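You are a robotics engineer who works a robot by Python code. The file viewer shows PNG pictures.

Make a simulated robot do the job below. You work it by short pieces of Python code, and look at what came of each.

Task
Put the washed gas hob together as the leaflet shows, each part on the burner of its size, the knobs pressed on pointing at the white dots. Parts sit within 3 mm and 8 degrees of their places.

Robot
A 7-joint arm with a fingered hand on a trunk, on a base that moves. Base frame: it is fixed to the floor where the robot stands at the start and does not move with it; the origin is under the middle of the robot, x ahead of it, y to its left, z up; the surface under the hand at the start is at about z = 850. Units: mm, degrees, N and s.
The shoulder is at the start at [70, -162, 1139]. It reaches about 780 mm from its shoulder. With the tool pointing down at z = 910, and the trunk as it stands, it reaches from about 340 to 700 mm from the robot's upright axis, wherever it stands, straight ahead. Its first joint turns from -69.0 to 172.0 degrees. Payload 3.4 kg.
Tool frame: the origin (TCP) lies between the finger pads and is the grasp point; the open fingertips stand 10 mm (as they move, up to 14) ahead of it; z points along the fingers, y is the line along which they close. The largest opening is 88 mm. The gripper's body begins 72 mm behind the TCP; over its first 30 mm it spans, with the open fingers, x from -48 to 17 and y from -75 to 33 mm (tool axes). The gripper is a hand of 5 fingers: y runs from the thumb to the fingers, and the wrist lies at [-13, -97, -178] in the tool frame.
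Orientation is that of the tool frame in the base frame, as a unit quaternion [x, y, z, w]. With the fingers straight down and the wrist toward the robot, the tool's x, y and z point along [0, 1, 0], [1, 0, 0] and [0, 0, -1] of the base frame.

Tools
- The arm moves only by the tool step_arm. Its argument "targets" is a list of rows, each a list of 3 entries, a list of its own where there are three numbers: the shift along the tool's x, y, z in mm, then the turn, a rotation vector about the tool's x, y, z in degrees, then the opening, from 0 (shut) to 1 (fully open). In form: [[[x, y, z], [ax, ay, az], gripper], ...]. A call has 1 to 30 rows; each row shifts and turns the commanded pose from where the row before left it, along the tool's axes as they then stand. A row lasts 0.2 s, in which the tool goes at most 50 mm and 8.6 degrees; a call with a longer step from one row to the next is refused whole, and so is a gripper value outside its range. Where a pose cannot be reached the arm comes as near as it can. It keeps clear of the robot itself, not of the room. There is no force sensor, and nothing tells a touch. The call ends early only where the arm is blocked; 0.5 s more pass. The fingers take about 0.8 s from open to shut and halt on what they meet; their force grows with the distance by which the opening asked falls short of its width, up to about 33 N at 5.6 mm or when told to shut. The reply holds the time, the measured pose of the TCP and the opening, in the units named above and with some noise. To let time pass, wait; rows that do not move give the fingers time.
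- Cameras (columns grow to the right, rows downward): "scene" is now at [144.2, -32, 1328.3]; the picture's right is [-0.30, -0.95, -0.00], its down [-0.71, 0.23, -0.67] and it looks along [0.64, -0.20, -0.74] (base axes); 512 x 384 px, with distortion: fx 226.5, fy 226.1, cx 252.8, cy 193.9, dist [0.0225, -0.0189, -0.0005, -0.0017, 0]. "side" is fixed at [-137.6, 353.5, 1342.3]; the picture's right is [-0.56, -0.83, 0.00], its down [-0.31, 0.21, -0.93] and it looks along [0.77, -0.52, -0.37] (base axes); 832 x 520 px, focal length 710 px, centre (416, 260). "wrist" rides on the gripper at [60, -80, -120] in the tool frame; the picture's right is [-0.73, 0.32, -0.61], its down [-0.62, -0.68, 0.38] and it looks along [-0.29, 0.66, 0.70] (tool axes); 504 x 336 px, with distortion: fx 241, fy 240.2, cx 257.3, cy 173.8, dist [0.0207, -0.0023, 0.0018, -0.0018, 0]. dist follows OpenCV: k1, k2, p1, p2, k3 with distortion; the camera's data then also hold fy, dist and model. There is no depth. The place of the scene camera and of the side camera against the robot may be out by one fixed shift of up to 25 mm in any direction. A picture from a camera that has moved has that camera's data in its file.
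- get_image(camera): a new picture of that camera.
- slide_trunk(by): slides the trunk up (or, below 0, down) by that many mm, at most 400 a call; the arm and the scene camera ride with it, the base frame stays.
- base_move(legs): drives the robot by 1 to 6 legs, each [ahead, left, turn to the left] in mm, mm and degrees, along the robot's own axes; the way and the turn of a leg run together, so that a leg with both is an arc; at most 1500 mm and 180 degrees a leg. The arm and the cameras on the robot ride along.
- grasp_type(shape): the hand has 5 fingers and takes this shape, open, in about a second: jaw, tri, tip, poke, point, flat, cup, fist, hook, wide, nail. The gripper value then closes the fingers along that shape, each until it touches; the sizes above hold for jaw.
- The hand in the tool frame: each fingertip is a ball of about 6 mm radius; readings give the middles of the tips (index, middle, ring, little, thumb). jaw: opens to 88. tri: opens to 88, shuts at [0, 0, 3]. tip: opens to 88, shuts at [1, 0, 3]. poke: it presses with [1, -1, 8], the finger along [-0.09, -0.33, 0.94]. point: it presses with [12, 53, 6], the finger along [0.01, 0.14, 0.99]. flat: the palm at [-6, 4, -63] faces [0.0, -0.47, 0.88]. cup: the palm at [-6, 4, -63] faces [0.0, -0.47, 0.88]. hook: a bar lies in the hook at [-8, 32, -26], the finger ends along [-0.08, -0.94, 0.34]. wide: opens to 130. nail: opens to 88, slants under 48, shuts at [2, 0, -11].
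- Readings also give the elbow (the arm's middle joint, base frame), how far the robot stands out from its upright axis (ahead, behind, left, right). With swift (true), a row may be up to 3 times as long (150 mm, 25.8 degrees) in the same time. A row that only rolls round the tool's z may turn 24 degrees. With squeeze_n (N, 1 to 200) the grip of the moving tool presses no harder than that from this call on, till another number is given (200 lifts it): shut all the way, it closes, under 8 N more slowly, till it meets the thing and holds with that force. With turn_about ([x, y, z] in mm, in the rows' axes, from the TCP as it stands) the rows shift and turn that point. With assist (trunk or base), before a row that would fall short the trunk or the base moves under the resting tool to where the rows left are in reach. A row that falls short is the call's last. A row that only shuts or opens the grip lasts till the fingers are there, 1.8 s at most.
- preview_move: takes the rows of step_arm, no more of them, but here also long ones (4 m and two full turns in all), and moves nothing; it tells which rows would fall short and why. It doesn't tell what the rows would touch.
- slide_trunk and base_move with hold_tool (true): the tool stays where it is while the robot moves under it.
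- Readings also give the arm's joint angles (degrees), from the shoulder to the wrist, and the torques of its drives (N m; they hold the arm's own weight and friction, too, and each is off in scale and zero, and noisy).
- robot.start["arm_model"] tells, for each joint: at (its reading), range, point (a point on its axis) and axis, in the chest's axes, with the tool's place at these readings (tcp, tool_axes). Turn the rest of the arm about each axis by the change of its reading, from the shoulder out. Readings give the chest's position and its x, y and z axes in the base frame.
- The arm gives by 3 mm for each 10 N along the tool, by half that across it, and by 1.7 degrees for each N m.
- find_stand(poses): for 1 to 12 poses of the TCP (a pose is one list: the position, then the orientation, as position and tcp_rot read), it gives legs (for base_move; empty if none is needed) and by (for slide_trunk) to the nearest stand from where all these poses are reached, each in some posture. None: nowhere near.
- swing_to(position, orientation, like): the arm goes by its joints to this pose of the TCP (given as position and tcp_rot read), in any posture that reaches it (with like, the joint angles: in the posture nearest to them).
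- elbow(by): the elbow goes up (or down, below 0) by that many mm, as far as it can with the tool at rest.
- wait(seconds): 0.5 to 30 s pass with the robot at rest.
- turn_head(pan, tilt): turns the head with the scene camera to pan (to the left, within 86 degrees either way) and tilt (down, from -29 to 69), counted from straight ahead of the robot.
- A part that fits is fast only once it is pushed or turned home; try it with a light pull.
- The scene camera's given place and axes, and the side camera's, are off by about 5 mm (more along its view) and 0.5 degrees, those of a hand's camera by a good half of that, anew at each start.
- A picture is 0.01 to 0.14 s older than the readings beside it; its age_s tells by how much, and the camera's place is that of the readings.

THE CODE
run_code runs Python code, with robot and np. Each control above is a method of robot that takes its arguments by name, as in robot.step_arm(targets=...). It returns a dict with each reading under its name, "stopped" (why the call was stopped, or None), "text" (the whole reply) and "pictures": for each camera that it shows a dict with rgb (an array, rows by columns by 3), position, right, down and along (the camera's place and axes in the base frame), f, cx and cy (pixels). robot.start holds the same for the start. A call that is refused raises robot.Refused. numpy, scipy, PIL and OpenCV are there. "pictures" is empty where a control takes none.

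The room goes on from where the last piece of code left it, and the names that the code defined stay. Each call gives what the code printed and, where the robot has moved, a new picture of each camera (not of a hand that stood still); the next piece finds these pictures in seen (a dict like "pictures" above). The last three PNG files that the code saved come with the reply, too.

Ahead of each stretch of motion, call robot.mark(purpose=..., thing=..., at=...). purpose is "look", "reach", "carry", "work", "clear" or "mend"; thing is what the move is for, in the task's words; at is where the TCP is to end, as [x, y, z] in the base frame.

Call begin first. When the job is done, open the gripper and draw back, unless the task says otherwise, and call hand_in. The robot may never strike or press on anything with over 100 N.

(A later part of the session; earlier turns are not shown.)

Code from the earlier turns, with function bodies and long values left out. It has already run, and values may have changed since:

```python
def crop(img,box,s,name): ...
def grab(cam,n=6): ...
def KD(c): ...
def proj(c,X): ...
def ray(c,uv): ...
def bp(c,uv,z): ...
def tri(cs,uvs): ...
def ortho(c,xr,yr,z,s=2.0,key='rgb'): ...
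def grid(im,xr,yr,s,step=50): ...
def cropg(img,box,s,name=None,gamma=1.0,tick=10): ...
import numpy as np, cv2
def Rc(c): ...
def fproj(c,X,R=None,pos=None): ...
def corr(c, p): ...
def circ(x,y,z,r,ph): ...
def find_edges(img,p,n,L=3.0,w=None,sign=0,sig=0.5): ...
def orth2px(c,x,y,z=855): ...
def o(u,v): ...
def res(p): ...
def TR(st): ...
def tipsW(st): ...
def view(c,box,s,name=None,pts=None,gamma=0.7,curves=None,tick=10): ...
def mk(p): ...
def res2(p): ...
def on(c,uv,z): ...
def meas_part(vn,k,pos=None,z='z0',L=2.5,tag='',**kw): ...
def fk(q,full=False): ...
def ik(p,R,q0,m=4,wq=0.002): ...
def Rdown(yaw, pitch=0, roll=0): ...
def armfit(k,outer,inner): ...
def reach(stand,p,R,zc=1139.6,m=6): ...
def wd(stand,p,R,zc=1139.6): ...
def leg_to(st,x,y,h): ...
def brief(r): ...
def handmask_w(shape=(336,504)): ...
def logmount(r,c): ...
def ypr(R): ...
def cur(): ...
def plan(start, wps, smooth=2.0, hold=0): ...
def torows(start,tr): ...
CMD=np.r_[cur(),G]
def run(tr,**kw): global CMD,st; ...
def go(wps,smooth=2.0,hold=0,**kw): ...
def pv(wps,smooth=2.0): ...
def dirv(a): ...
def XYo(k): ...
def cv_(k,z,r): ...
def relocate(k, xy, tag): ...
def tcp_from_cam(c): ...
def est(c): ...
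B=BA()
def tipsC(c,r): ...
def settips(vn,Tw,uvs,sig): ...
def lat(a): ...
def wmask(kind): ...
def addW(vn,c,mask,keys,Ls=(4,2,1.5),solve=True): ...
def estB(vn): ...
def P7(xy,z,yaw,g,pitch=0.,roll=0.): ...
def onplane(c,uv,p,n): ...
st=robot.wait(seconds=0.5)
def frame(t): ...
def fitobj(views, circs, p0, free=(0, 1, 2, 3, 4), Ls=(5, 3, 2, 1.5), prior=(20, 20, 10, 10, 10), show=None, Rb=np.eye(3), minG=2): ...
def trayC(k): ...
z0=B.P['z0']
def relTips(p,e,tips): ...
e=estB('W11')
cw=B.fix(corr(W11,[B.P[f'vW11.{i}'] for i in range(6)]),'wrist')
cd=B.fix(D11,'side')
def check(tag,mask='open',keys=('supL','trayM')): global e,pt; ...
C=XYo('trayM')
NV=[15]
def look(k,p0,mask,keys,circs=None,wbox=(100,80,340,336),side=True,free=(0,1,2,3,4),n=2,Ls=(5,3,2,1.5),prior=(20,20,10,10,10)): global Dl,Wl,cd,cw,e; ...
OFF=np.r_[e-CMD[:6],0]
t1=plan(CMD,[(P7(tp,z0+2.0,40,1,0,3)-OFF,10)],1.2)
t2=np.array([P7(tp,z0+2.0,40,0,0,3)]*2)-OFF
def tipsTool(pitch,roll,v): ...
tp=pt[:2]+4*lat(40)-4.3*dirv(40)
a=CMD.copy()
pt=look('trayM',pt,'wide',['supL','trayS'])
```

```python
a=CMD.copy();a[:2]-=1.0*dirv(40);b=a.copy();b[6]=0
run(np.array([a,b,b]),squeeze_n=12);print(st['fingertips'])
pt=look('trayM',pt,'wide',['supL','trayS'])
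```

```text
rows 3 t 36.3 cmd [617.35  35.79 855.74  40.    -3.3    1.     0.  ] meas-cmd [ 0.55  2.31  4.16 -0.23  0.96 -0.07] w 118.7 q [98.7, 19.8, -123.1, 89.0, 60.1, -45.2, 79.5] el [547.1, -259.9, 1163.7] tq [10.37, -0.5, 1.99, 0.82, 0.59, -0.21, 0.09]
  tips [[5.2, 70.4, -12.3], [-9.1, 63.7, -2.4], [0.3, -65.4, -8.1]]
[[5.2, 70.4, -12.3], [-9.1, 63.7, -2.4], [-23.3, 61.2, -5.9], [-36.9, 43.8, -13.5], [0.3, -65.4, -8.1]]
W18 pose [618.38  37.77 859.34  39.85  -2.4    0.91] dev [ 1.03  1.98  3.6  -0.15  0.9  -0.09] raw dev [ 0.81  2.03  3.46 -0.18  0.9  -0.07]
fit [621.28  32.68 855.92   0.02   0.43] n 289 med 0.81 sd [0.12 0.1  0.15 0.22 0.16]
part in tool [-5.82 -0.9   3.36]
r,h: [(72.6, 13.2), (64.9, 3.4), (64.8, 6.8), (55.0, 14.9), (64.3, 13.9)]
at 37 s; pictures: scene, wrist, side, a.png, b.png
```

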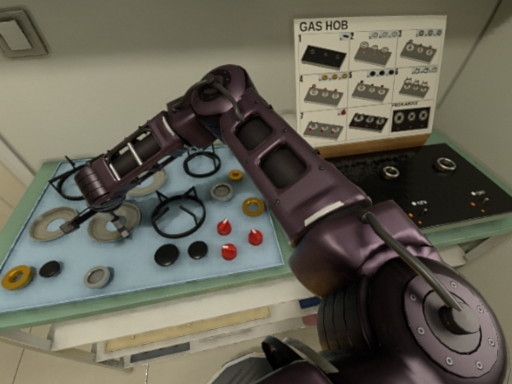

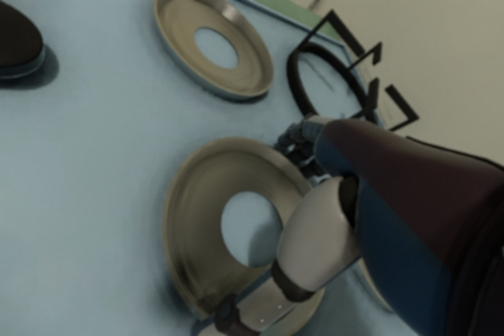

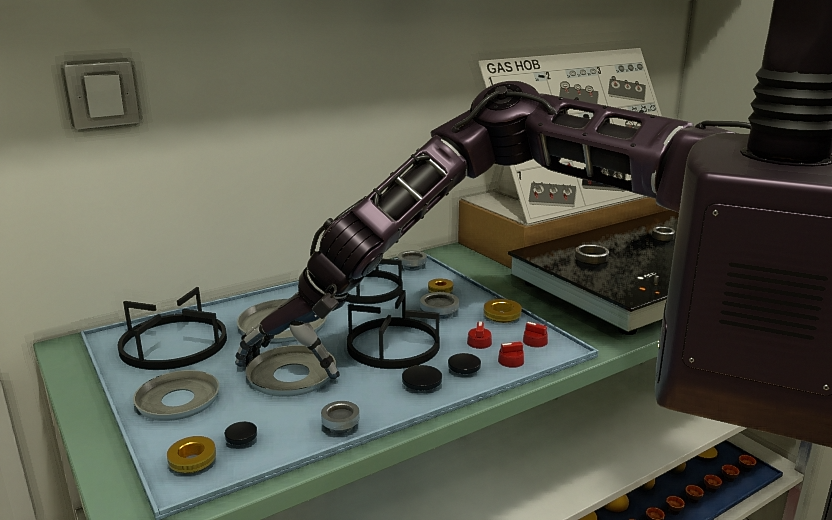

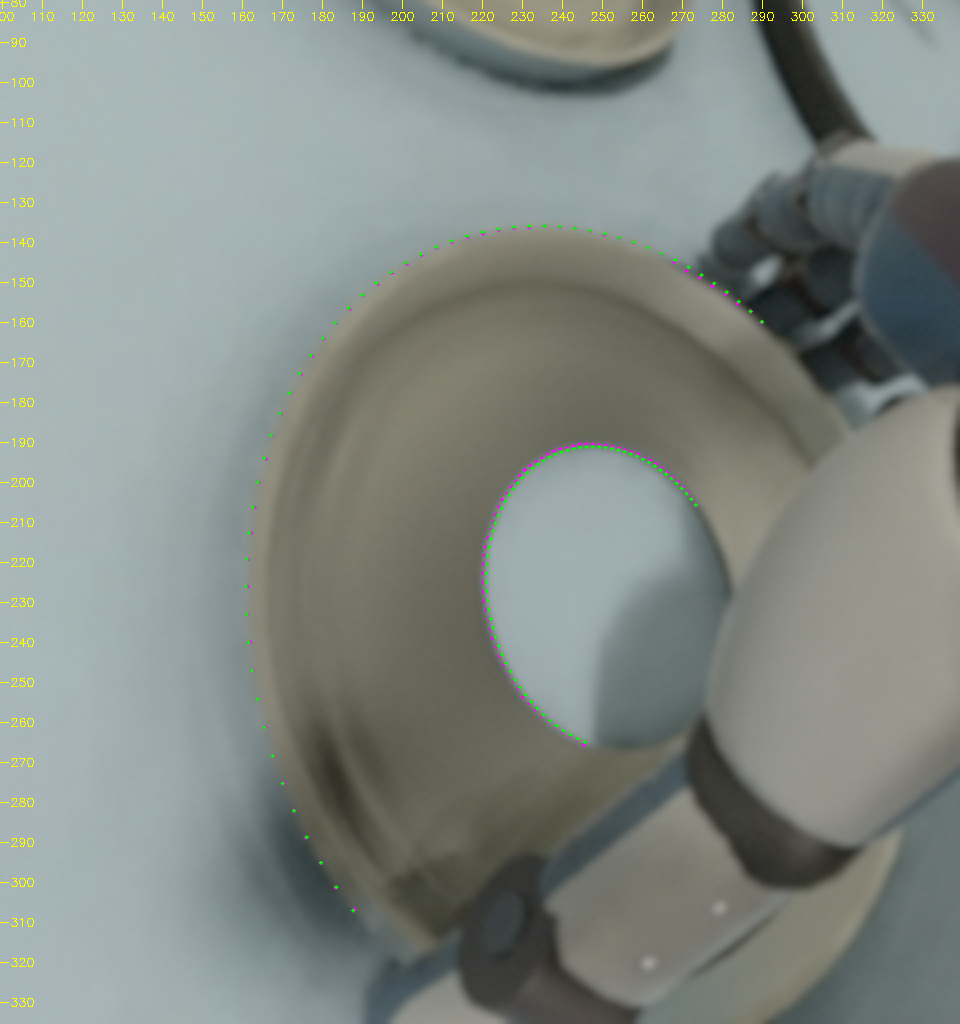

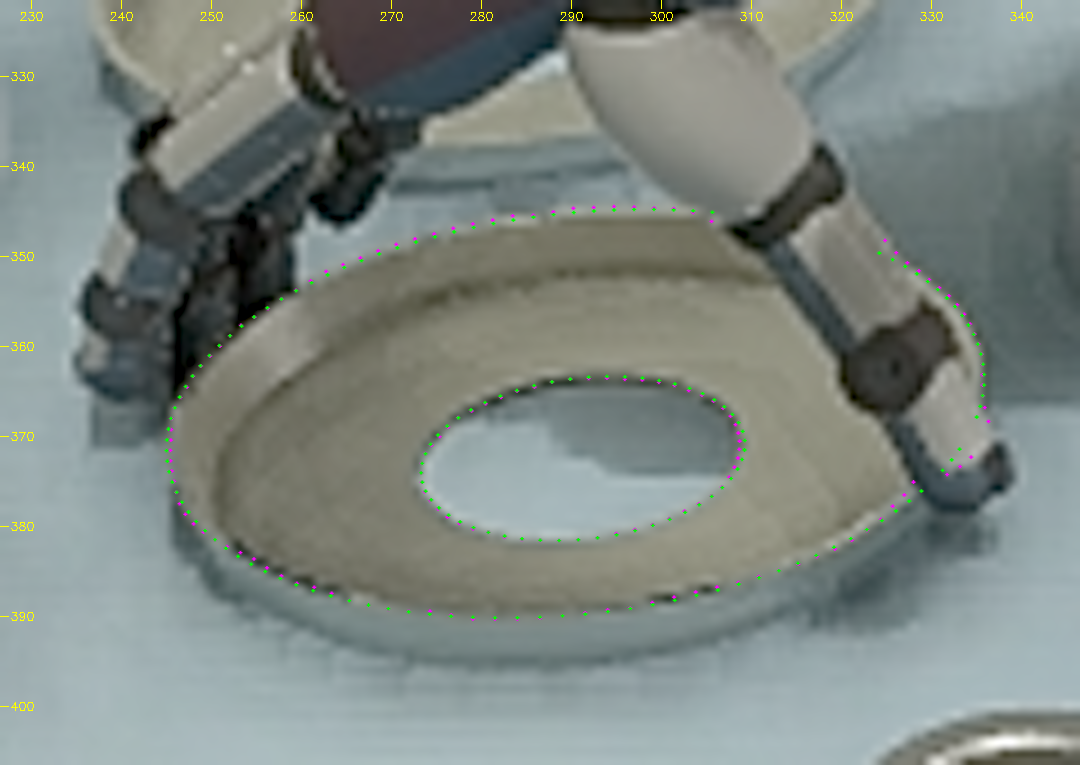

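```python
robot.mark(purpose='carry',thing='medium drip tray',at=[589,-852,908])
a=CMD.copy();a[2]+=22
go([(a,6)],smooth=1.0,hold=1);print(st['fingertips'])
D=grab('side',1);Wt=grab('wrist',1)
view(B.fix(D,'side'),(225,305,350,400),9,'c.png',None,0.6);view(B.fix(Wt,'wrist'),(100,80,340,336),4,'a.png',None,0.6);
```

```text
rows 6 t 38.4 cmd [617.35  35.79 877.74  40.    -3.3    1.     0.  ] meas-cmd [-0.45  2.41  0.46 -0.24  0.15  0.05] w 81.3 q [100.9, 20.4, -122.0, 89.7, 64.3, -46.6, 76.4] el [547.2, -266.9, 1178.5] tq [13.82, -1.11, 4.1, -1.01, -0.23, 0.11, 0.06]
  tips [[4.7, 53.8, 0.1], [-8.8, 40.0, 3.4], [-0.1, -47.9, 1.8]]
[[4.7, 53.8, 0.1], [-8.8, 40.0, 3.4], [-23.5, 49.2, 0.3], [-36.2, 46.2, -15.0], [-0.1, -47.9, 1.8]]
at 39 s; pictures: scene, wrist, side, c.png, a.png
```

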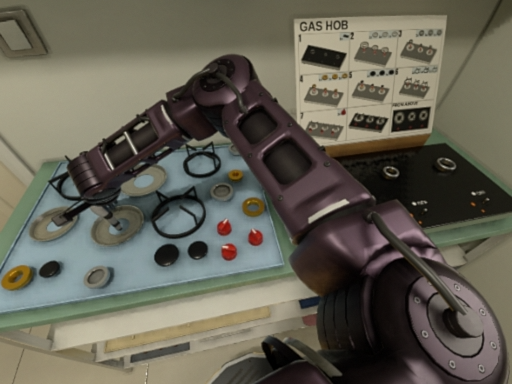

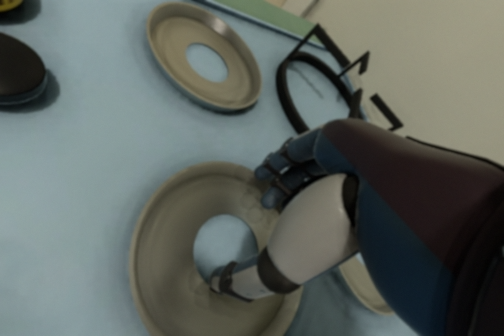

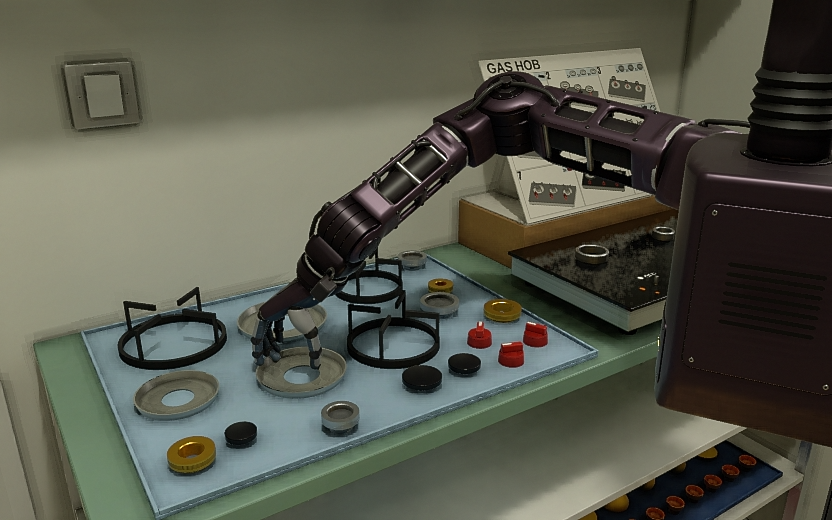

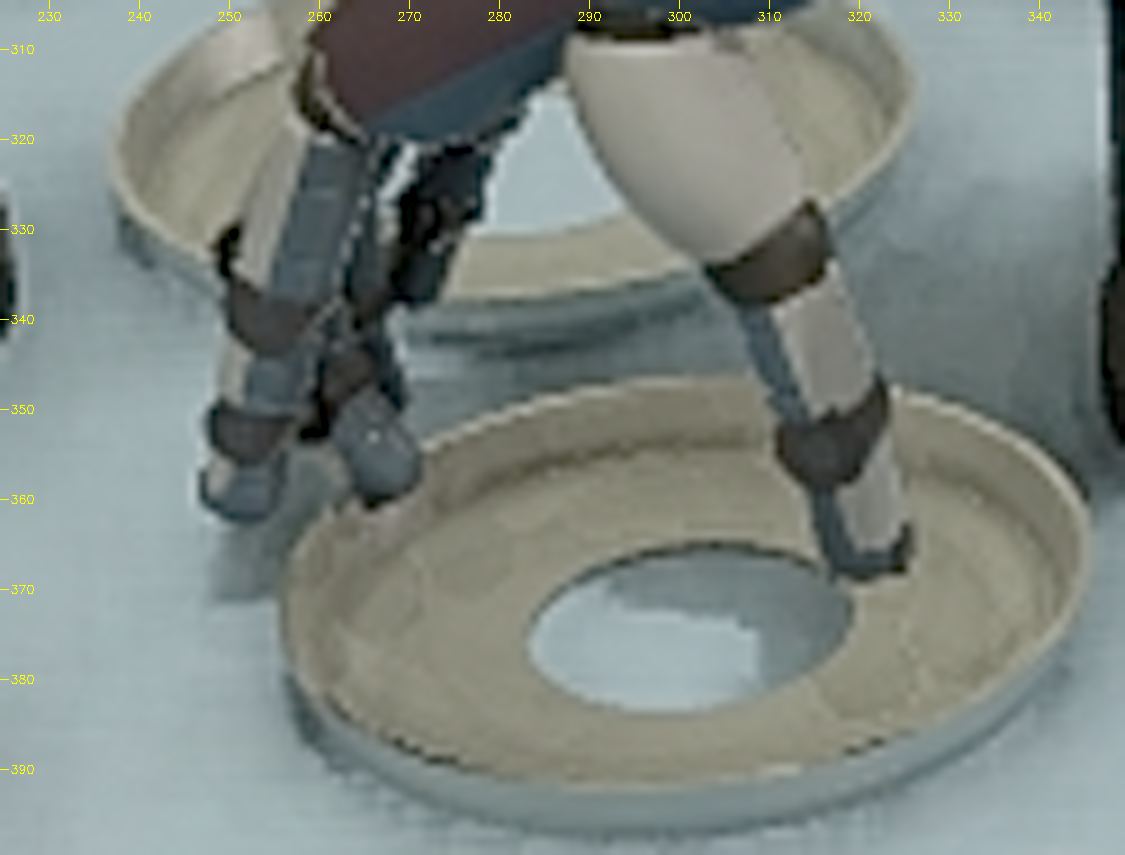

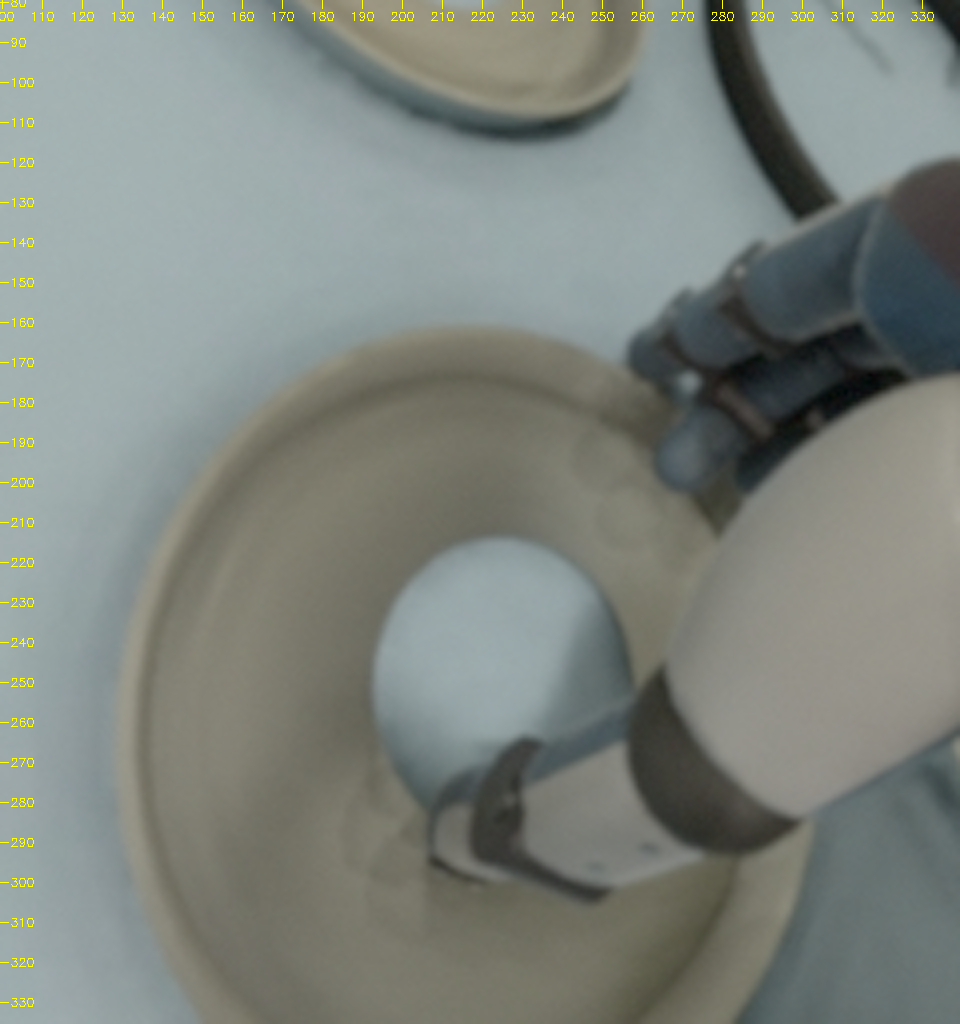

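```python
robot.mark(purpose='mend',thing='medium drip tray',at=[575,5,852])
st=robot.grasp_type(shape='nail');CMD[6]=1.0;print(st['fingertips'],st['gripper_width'])
p0=bp(B.cam('D9'),(301,374.5),856.6)[0];p0[2]=855.8;print(p0)
pt=look('trayM',np.r_[p0,0,0],'open',['supL','trayS'])
tp=pt[:2]-41.5*dirv(30)
go([(P7(tp,z0+17,30,46/88)-OFF,15)],smooth=1.5,hold=1);print(st['fingertips'])
pt=look('trayM',pt,'open',['supL','trayS'])
Tw=e[:3]+np.array(st['fingertips'])@Rdown(*e[3:6]).T
u=fproj(cd,e[:3])[0].astype(int)
view(cd,(u[0]-40,u[1]-55,u[0]+40,u[1]+15),14,'c.png',Tw,0.55);
```

```text
[[0.4, 47.8, 2.3], [-7.2, -3.9, -37.9], [-21.2, -7.1, -42.0], [-30.5, -6.8, -47.2], [-0.4, -48.9, 1.8]] 80.6
[609.35  24.41 855.8 ]
W19 pose [618.13  36.83 879.05  39.83  -3.23   0.91] dev [ 0.78  1.04  1.31 -0.17  0.07 -0.09] raw dev [ 0.3   0.95  1.74 -0.18  0.11 -0.08]
fit [609.57  23.59 856.15   0.07   0.24] n 290 med 0.7 sd [0.09 0.09 0.13 0.2  0.15]
part in tool [ -5.04 -13.74  23.63]
r,h: [(62.8, 18.0), (13.5, 60.9), (19.8, 65.0), (28.4, 70.0), (34.2, 23.8)]
rows 7 t 43.0 cmd [572.31   2.78 871.54  30.     0.     0.     0.52] meas-cmd [ 0.79  1.32  0.06  0.1  -0.16  0.04] w 46.2 q [100.8, 22.9, -122.2, 107.2, 49.5, -61.5, 102.1] el [549.5, -280.5, 1180.7] tq [13.21, -1.24, 4.39, -0.68, -0.22, -0.05, 0.04]
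  tips [[0.9, 26.8, -11.3], [-8.4, -3.3, -40.0], [-0.4, -29.7, -9.6]]
[[0.9, 26.8, -11.3], [-8.4, -3.3, -40.0], [-20.8, -6.2, -47.2], [-31.2, -7.1, -52.1], [-0.4, -29.7, -9.6]]
W20 pose [573.56   3.34 871.72  30.06  -0.11   0.13] dev [ 1.25  0.55  0.19  0.06 -0.11  0.13] raw dev [ 1.5   0.87  0.12  0.09 -0.11  0.09]
fit [609.79  23.6  855.89   0.02   0.36] n 274 med 0.48 sd [0.17 0.09 0.17 0.19 0.15]
part in tool [-0.65 41.54 15.75]
r,h: [(14.9, 27.0), (45.7, 55.6), (52.0, 62.8), (57.6, 67.7), (71.3, 25.1)]
at 43 s; pictures: scene, wrist, side, a.png, b.png, c.png
```

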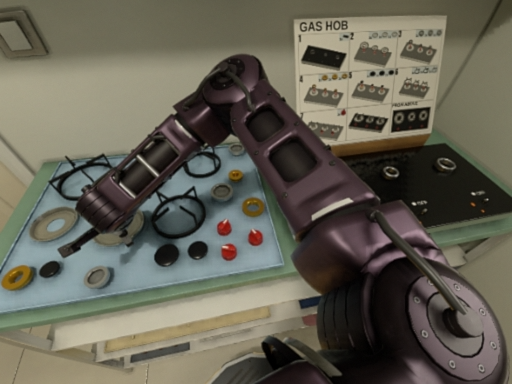

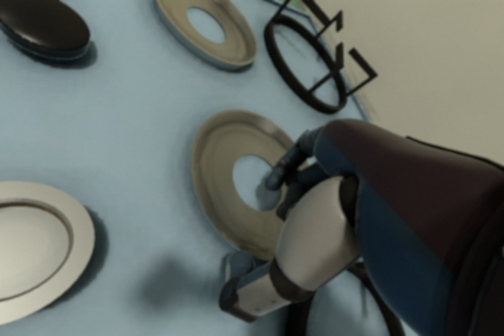

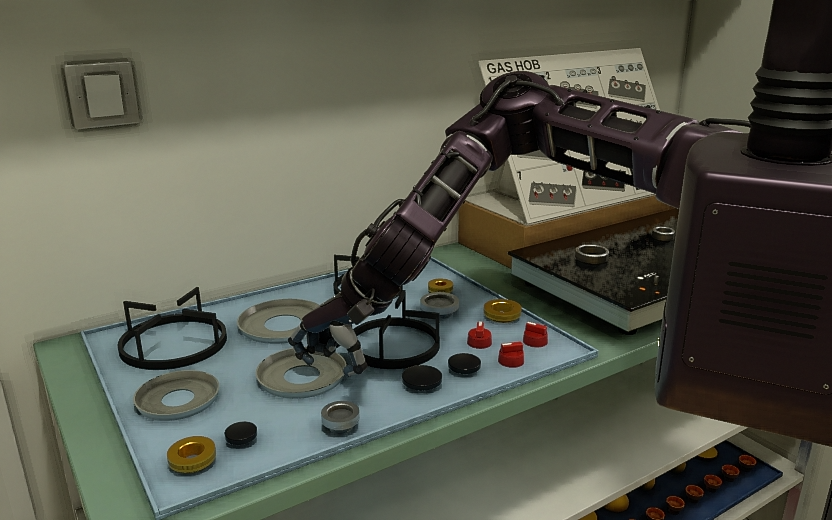

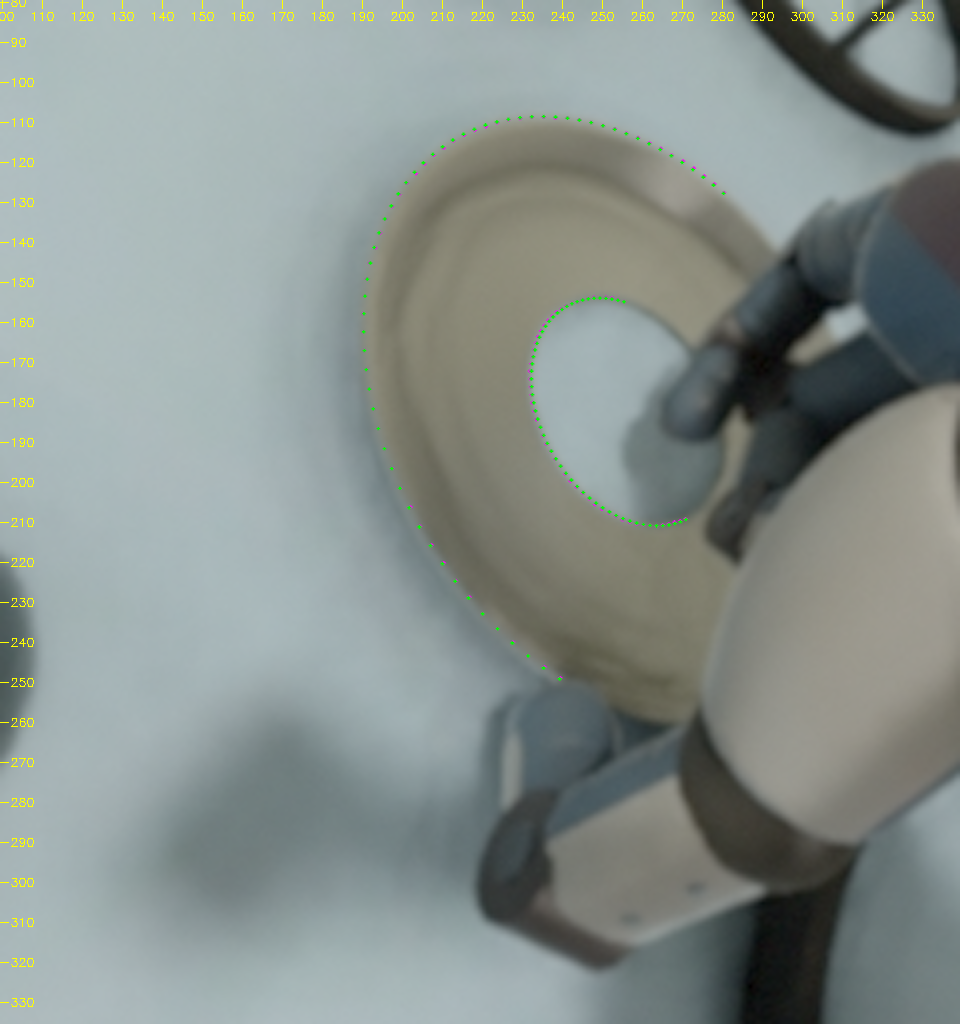

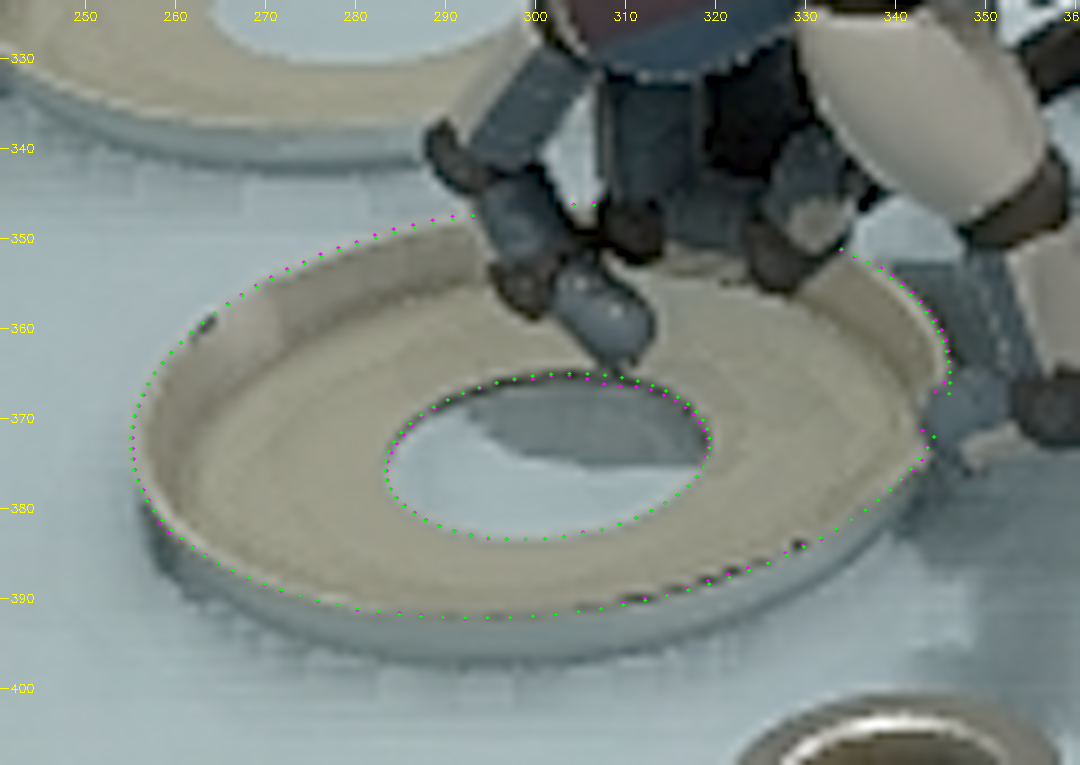

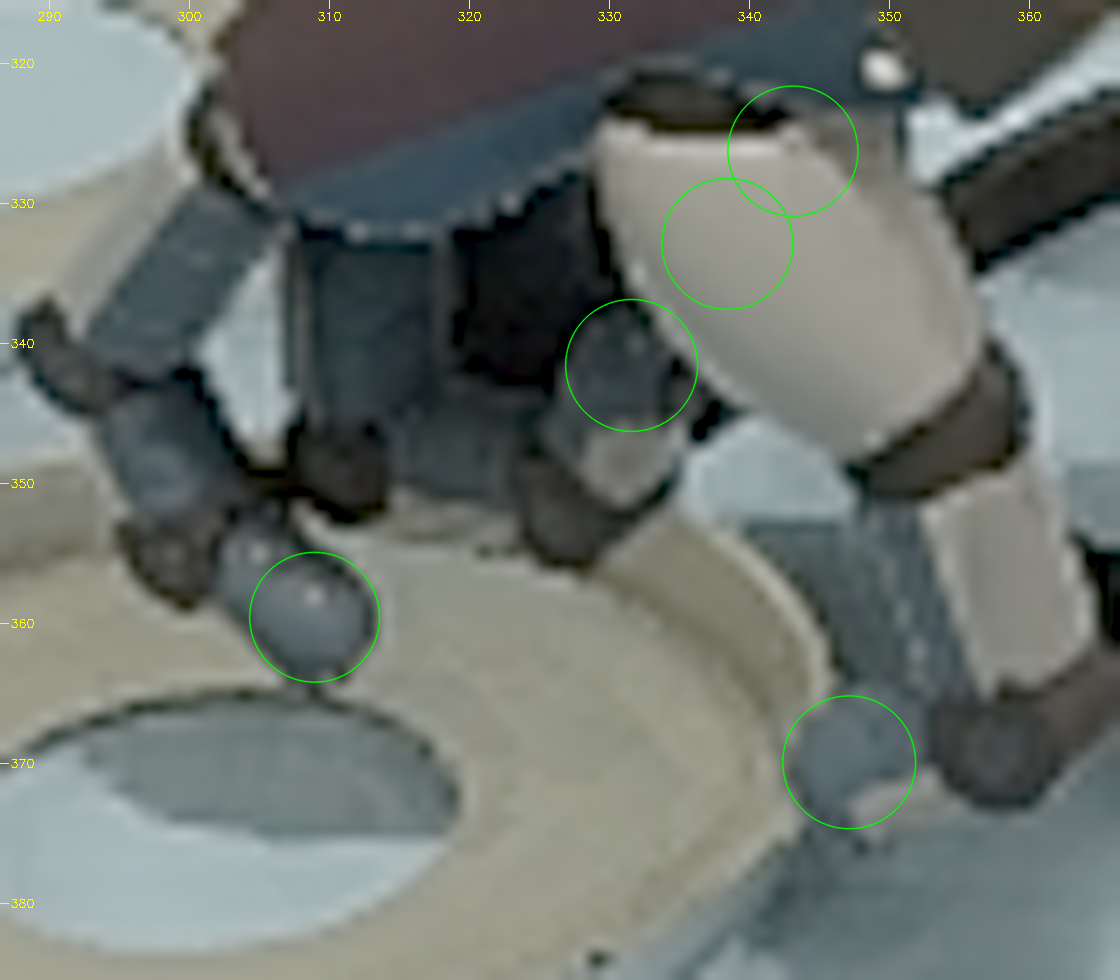

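```python
OFF=np.r_[e[:3]-CMD[:3],0,0,0,0];OFF[2]=0.6
tp=pt[:2]-41.8*dirv(30)-0.3*lat(30)
t1=plan(CMD,[(P7(tp,z0-4.8,30,46/88,-1.6)-OFF,8)],1.2,hold=1)
run(t1);print(st['fingertips'])
pt=look('trayM',pt,'open',['supL','trayS'])
u=fproj(cd,e[:3])[0].astype(int)
view(cd,(u[0]-40,u[1]-55,u[0]+40,u[1]+15),14,'c.png',None,0.55);
```

```text
rows 5 t 44.7 cmd [572.49   1.89 850.14  30.    -1.6    0.     0.52] meas-cmd [0.61 2.41 1.36 0.1  0.21 0.12] w 46.2 q [98.6, 22.0, -123.7, 105.2, 48.3, -59.8, 102.8] el [549.1, -272.3, 1167.1] tq [11.17, -1.13, 3.2, -0.22, -0.02, -0.13, 0.06]
  tips [[0.1, 29.3, -11.3], [-8.4, -3.3, -40.0], [0.6, -30.0, -11.0]]
[[0.1, 29.3, -11.3], [-8.4, -3.3, -40.0], [-21.7, -6.1, -45.1], [-31.0, -7.1, -51.6], [0.6, -30.0, -11.0]]
W21 pose [572.64   2.14 851.14  30.07  -1.25   0.07] dev [0.15 0.25 1.   0.07 0.35 0.07] raw dev [0.57 0.69 1.28 0.09 0.37 0.09]
fit [609.69  23.58 856.07  -0.24   0.28] n 257 med 0.56 sd [0.19 0.09 0.19 0.2  0.14]
part in tool [-0.   42.69 -5.87]
r,h: [(13.3, 5.6), (46.2, 34.8), (52.9, 39.9), (58.1, 46.4), (72.6, 6.3)]
at 45 s; pictures: scene, wrist, side, a.png, b.png, c.png
```

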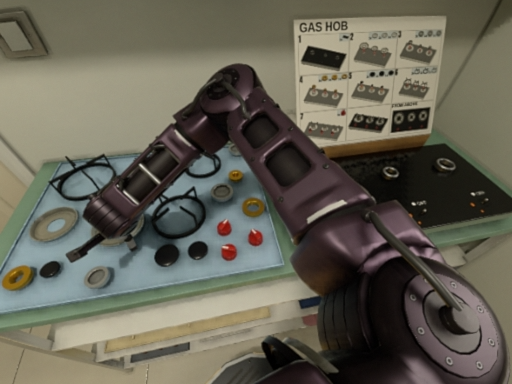

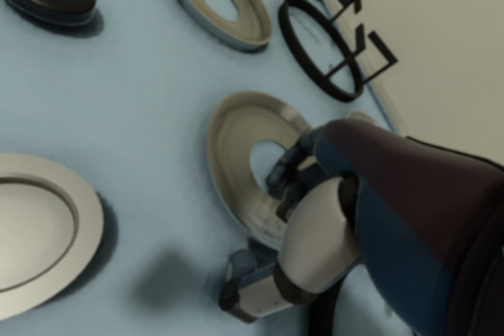

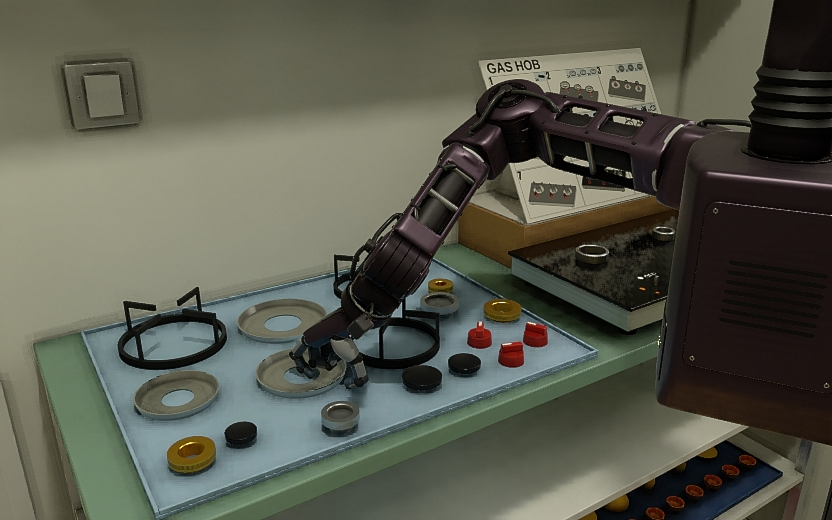

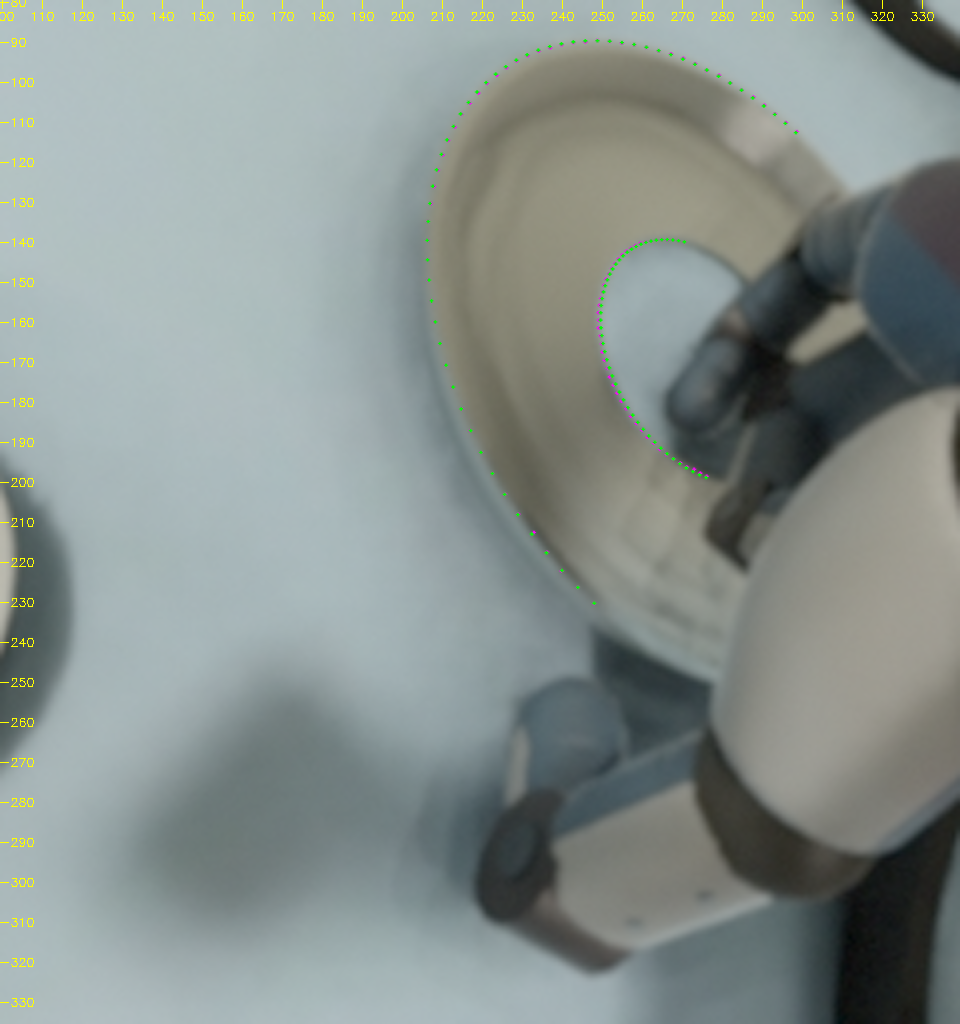

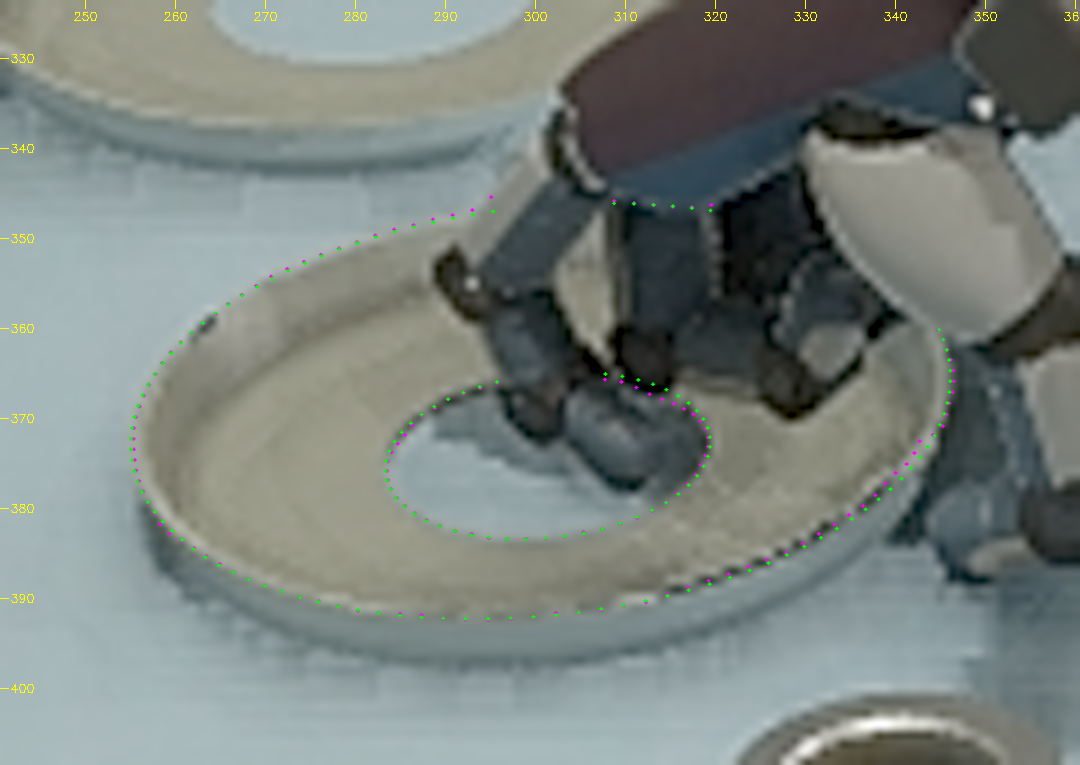

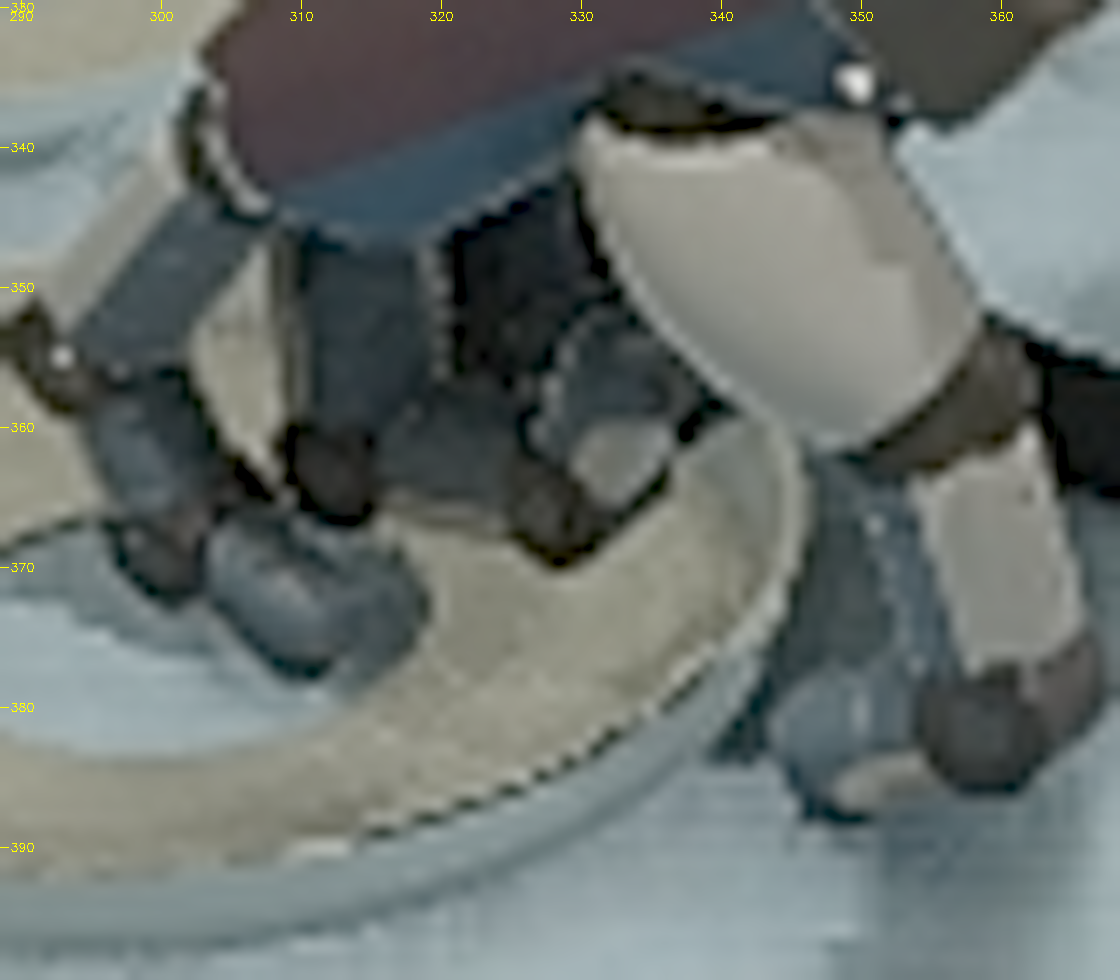

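```python
b=CMD.copy();b[6]=0
run(np.array([b,b]),squeeze_n=8);print(st['fingertips'])
pt=look('trayM',pt,'open',['supL','trayS'])
u=fproj(cd,e[:3])[0].astype(int)
view(cd,(u[0]-40,u[1]-55,u[0]+40,u[1]+15),14,'c.png',None,0.55);
```

```text
rows 2 t 46.2 cmd [572.49   1.89 850.14  30.    -1.6    0.     0.  ] meas-cmd [ 0.51  0.71 -0.14  0.1   0.26  0.02] w 31.1 q [98.6, 22.0, -123.7, 105.2, 48.3, -59.8, 102.8] el [549.1, -272.3, 1167.1] tq [12.36, -1.2, 3.62, -0.23, -0.02, -0.07, 0.03]
  tips [[0.9, 21.2, -10.5], [-7.8, -1.8, -41.3], [0.7, -19.8, -12.4]]
[[0.9, 21.2, -10.5], [-7.8, -1.8, -41.3], [-22.2, -6.7, -47.0], [-29.8, -7.4, -51.9], [0.7, -19.8, -12.4]]
W22 pose [572.8    2.19 850.41  30.03  -1.32  -0.  ] dev [ 0.31  0.3   0.28  0.03  0.28 -0.  ] raw dev [0.29 0.93 0.04 0.09 0.28 0.01]
fit [607.96  23.   856.15  -0.2    0.27] n 249 med 0.52 sd [0.2  0.1  0.2  0.21 0.13]
part in tool [ 0.42 40.72 -6.67]
r,h: [(19.5, 4.2), (42.7, 35.3), (51.9, 41.1), (56.2, 46.0), (60.4, 6.8)]
at 46 s; pictures: scene, wrist, side, a.png, b.png, c.png
```

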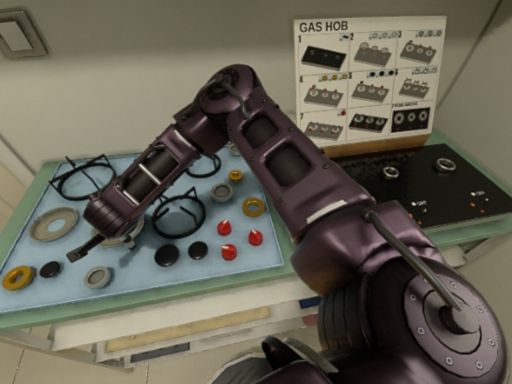

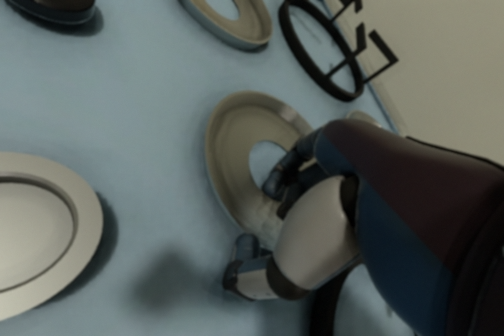

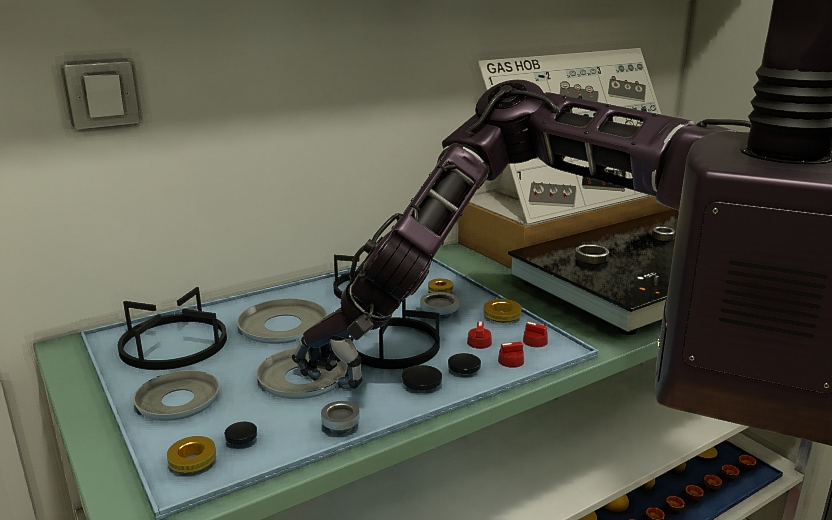

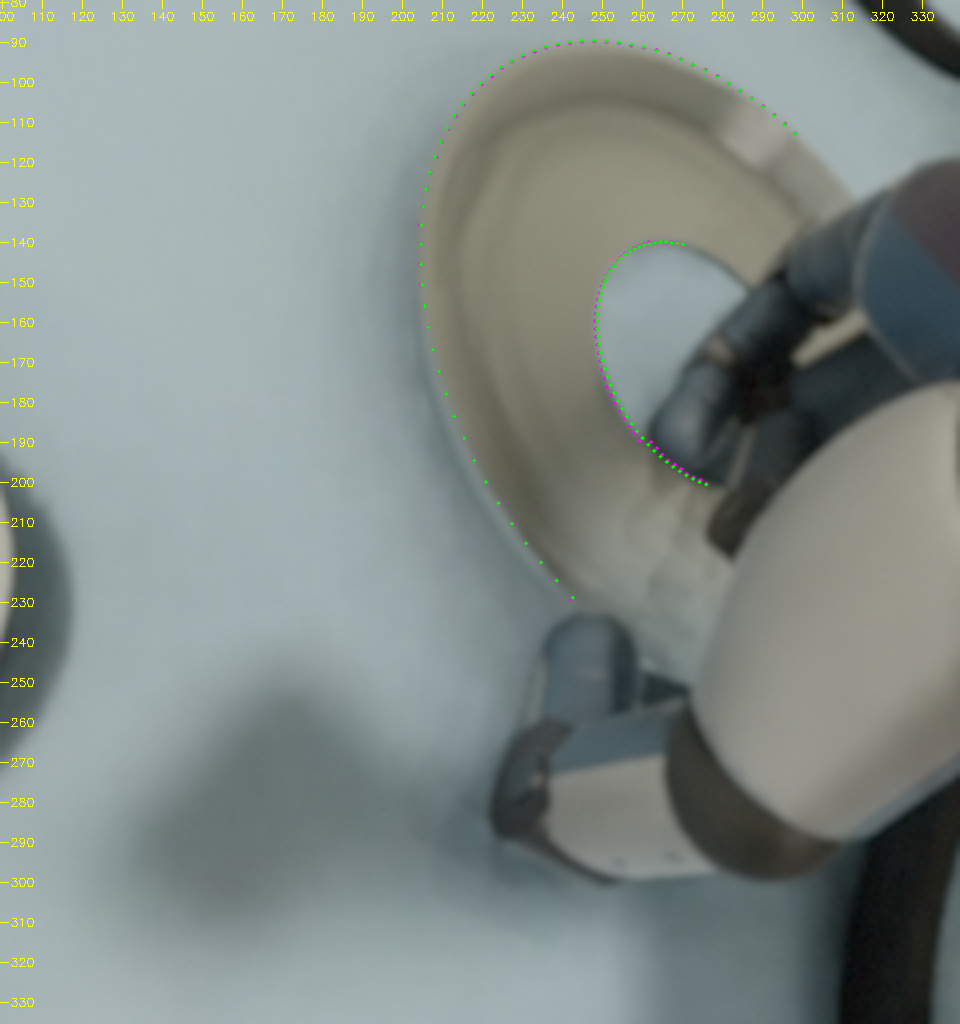

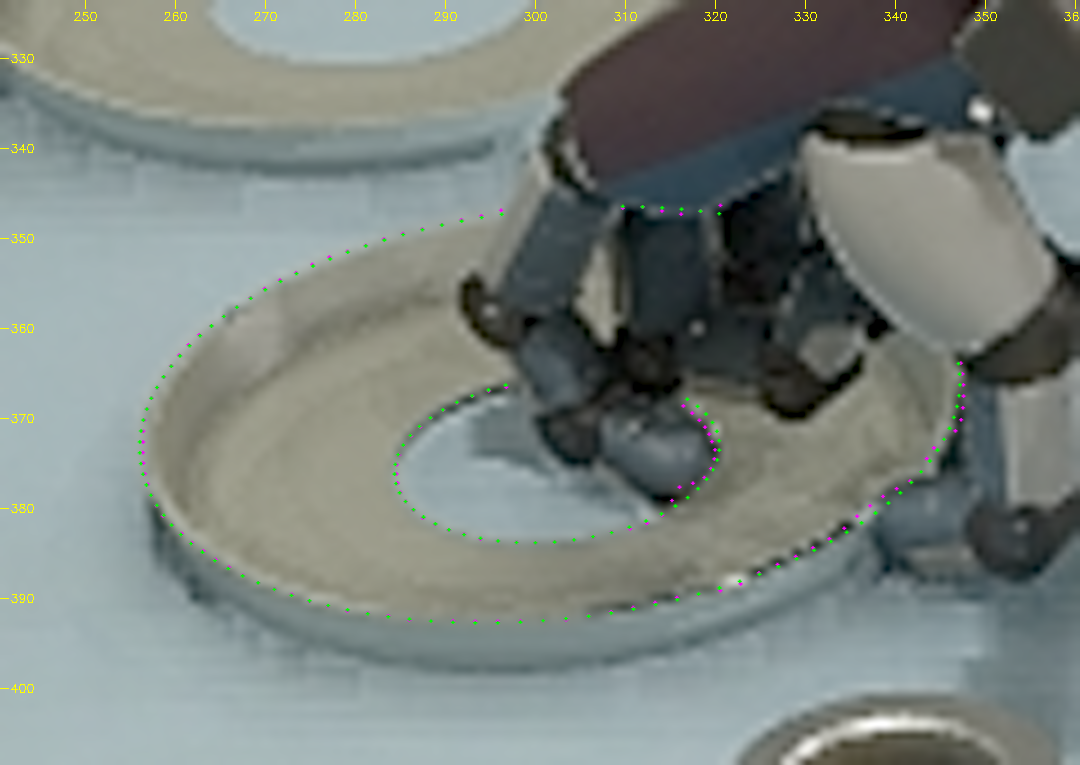

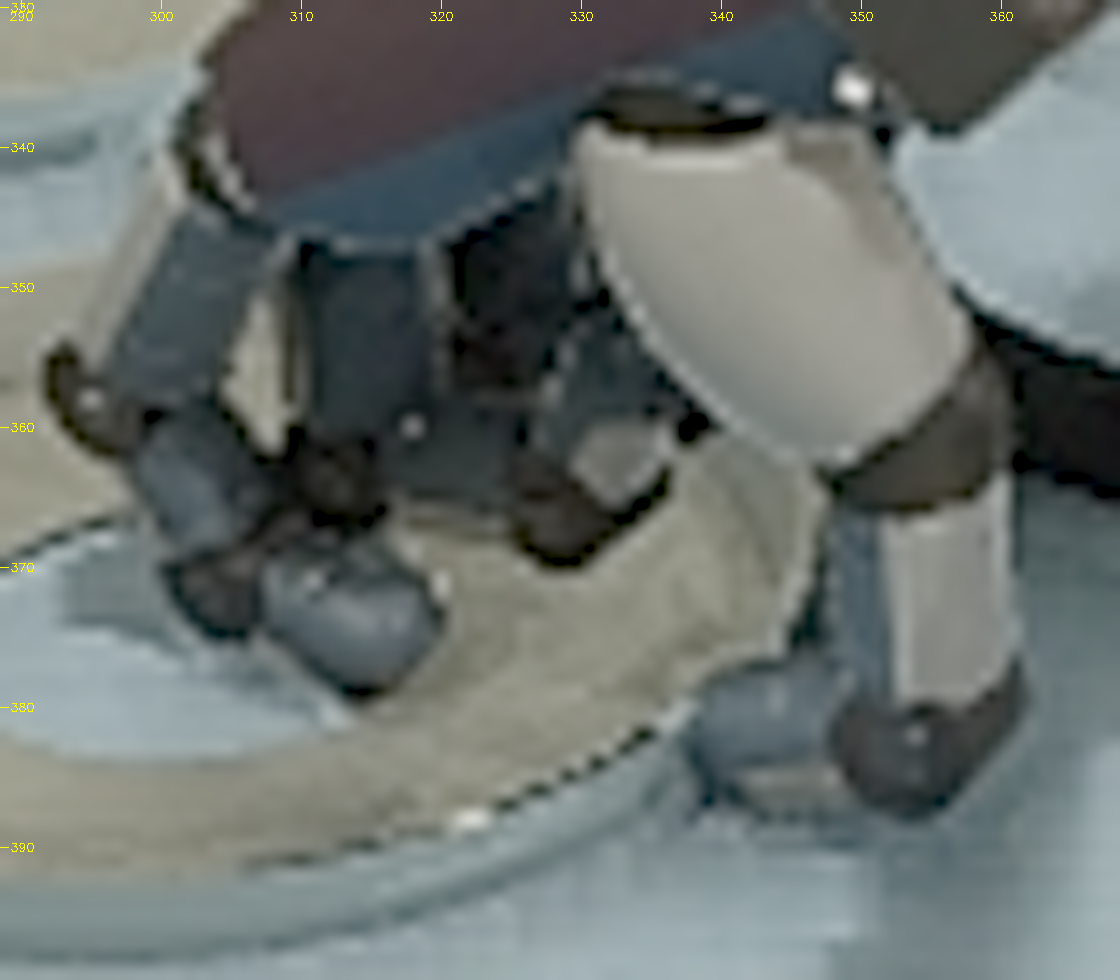

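```python
robot.mark(purpose='carry',thing='medium drip tray',at=[560,-823,915])
a=CMD.copy();a[2]+=24
go([(a,8)],smooth=1.0,hold=1);print(st['fingertips'])
D=grab('side',1);Wt=grab('wrist',1)
view(B.fix(D,'side'),(245,310,370,405),9,'c.png',None,0.6);view(B.fix(Wt,'wrist'),(100,80,340,336),4,'a.png',None,0.6);
```

```text
rows 5 t 47.8 cmd [572.49   1.89 874.14  30.    -1.6    0.     0.  ] meas-cmd [-0.09  0.21 -0.24  0.1   0.11  0.07] w 26.0 q [101.2, 22.8, -122.2, 106.7, 51.6, -60.9, 100.9] el [551.0, -274.8, 1180.3] tq [13.01, -1.24, 4.35, -0.42, -0.33, -0.13, 0.07]
  tips [[2.0, 19.9, -10.3], [-7.0, -1.9, -48.9], [2.1, -18.5, -11.1]]
[[2.0, 19.9, -10.3], [-7.0, -1.9, -48.9], [-21.5, -5.3, -54.9], [-31.5, -4.7, -58.9], [2.1, -18.5, -11.1]]
at 48 s; pictures: scene, wrist, side, c.png, a.png
```

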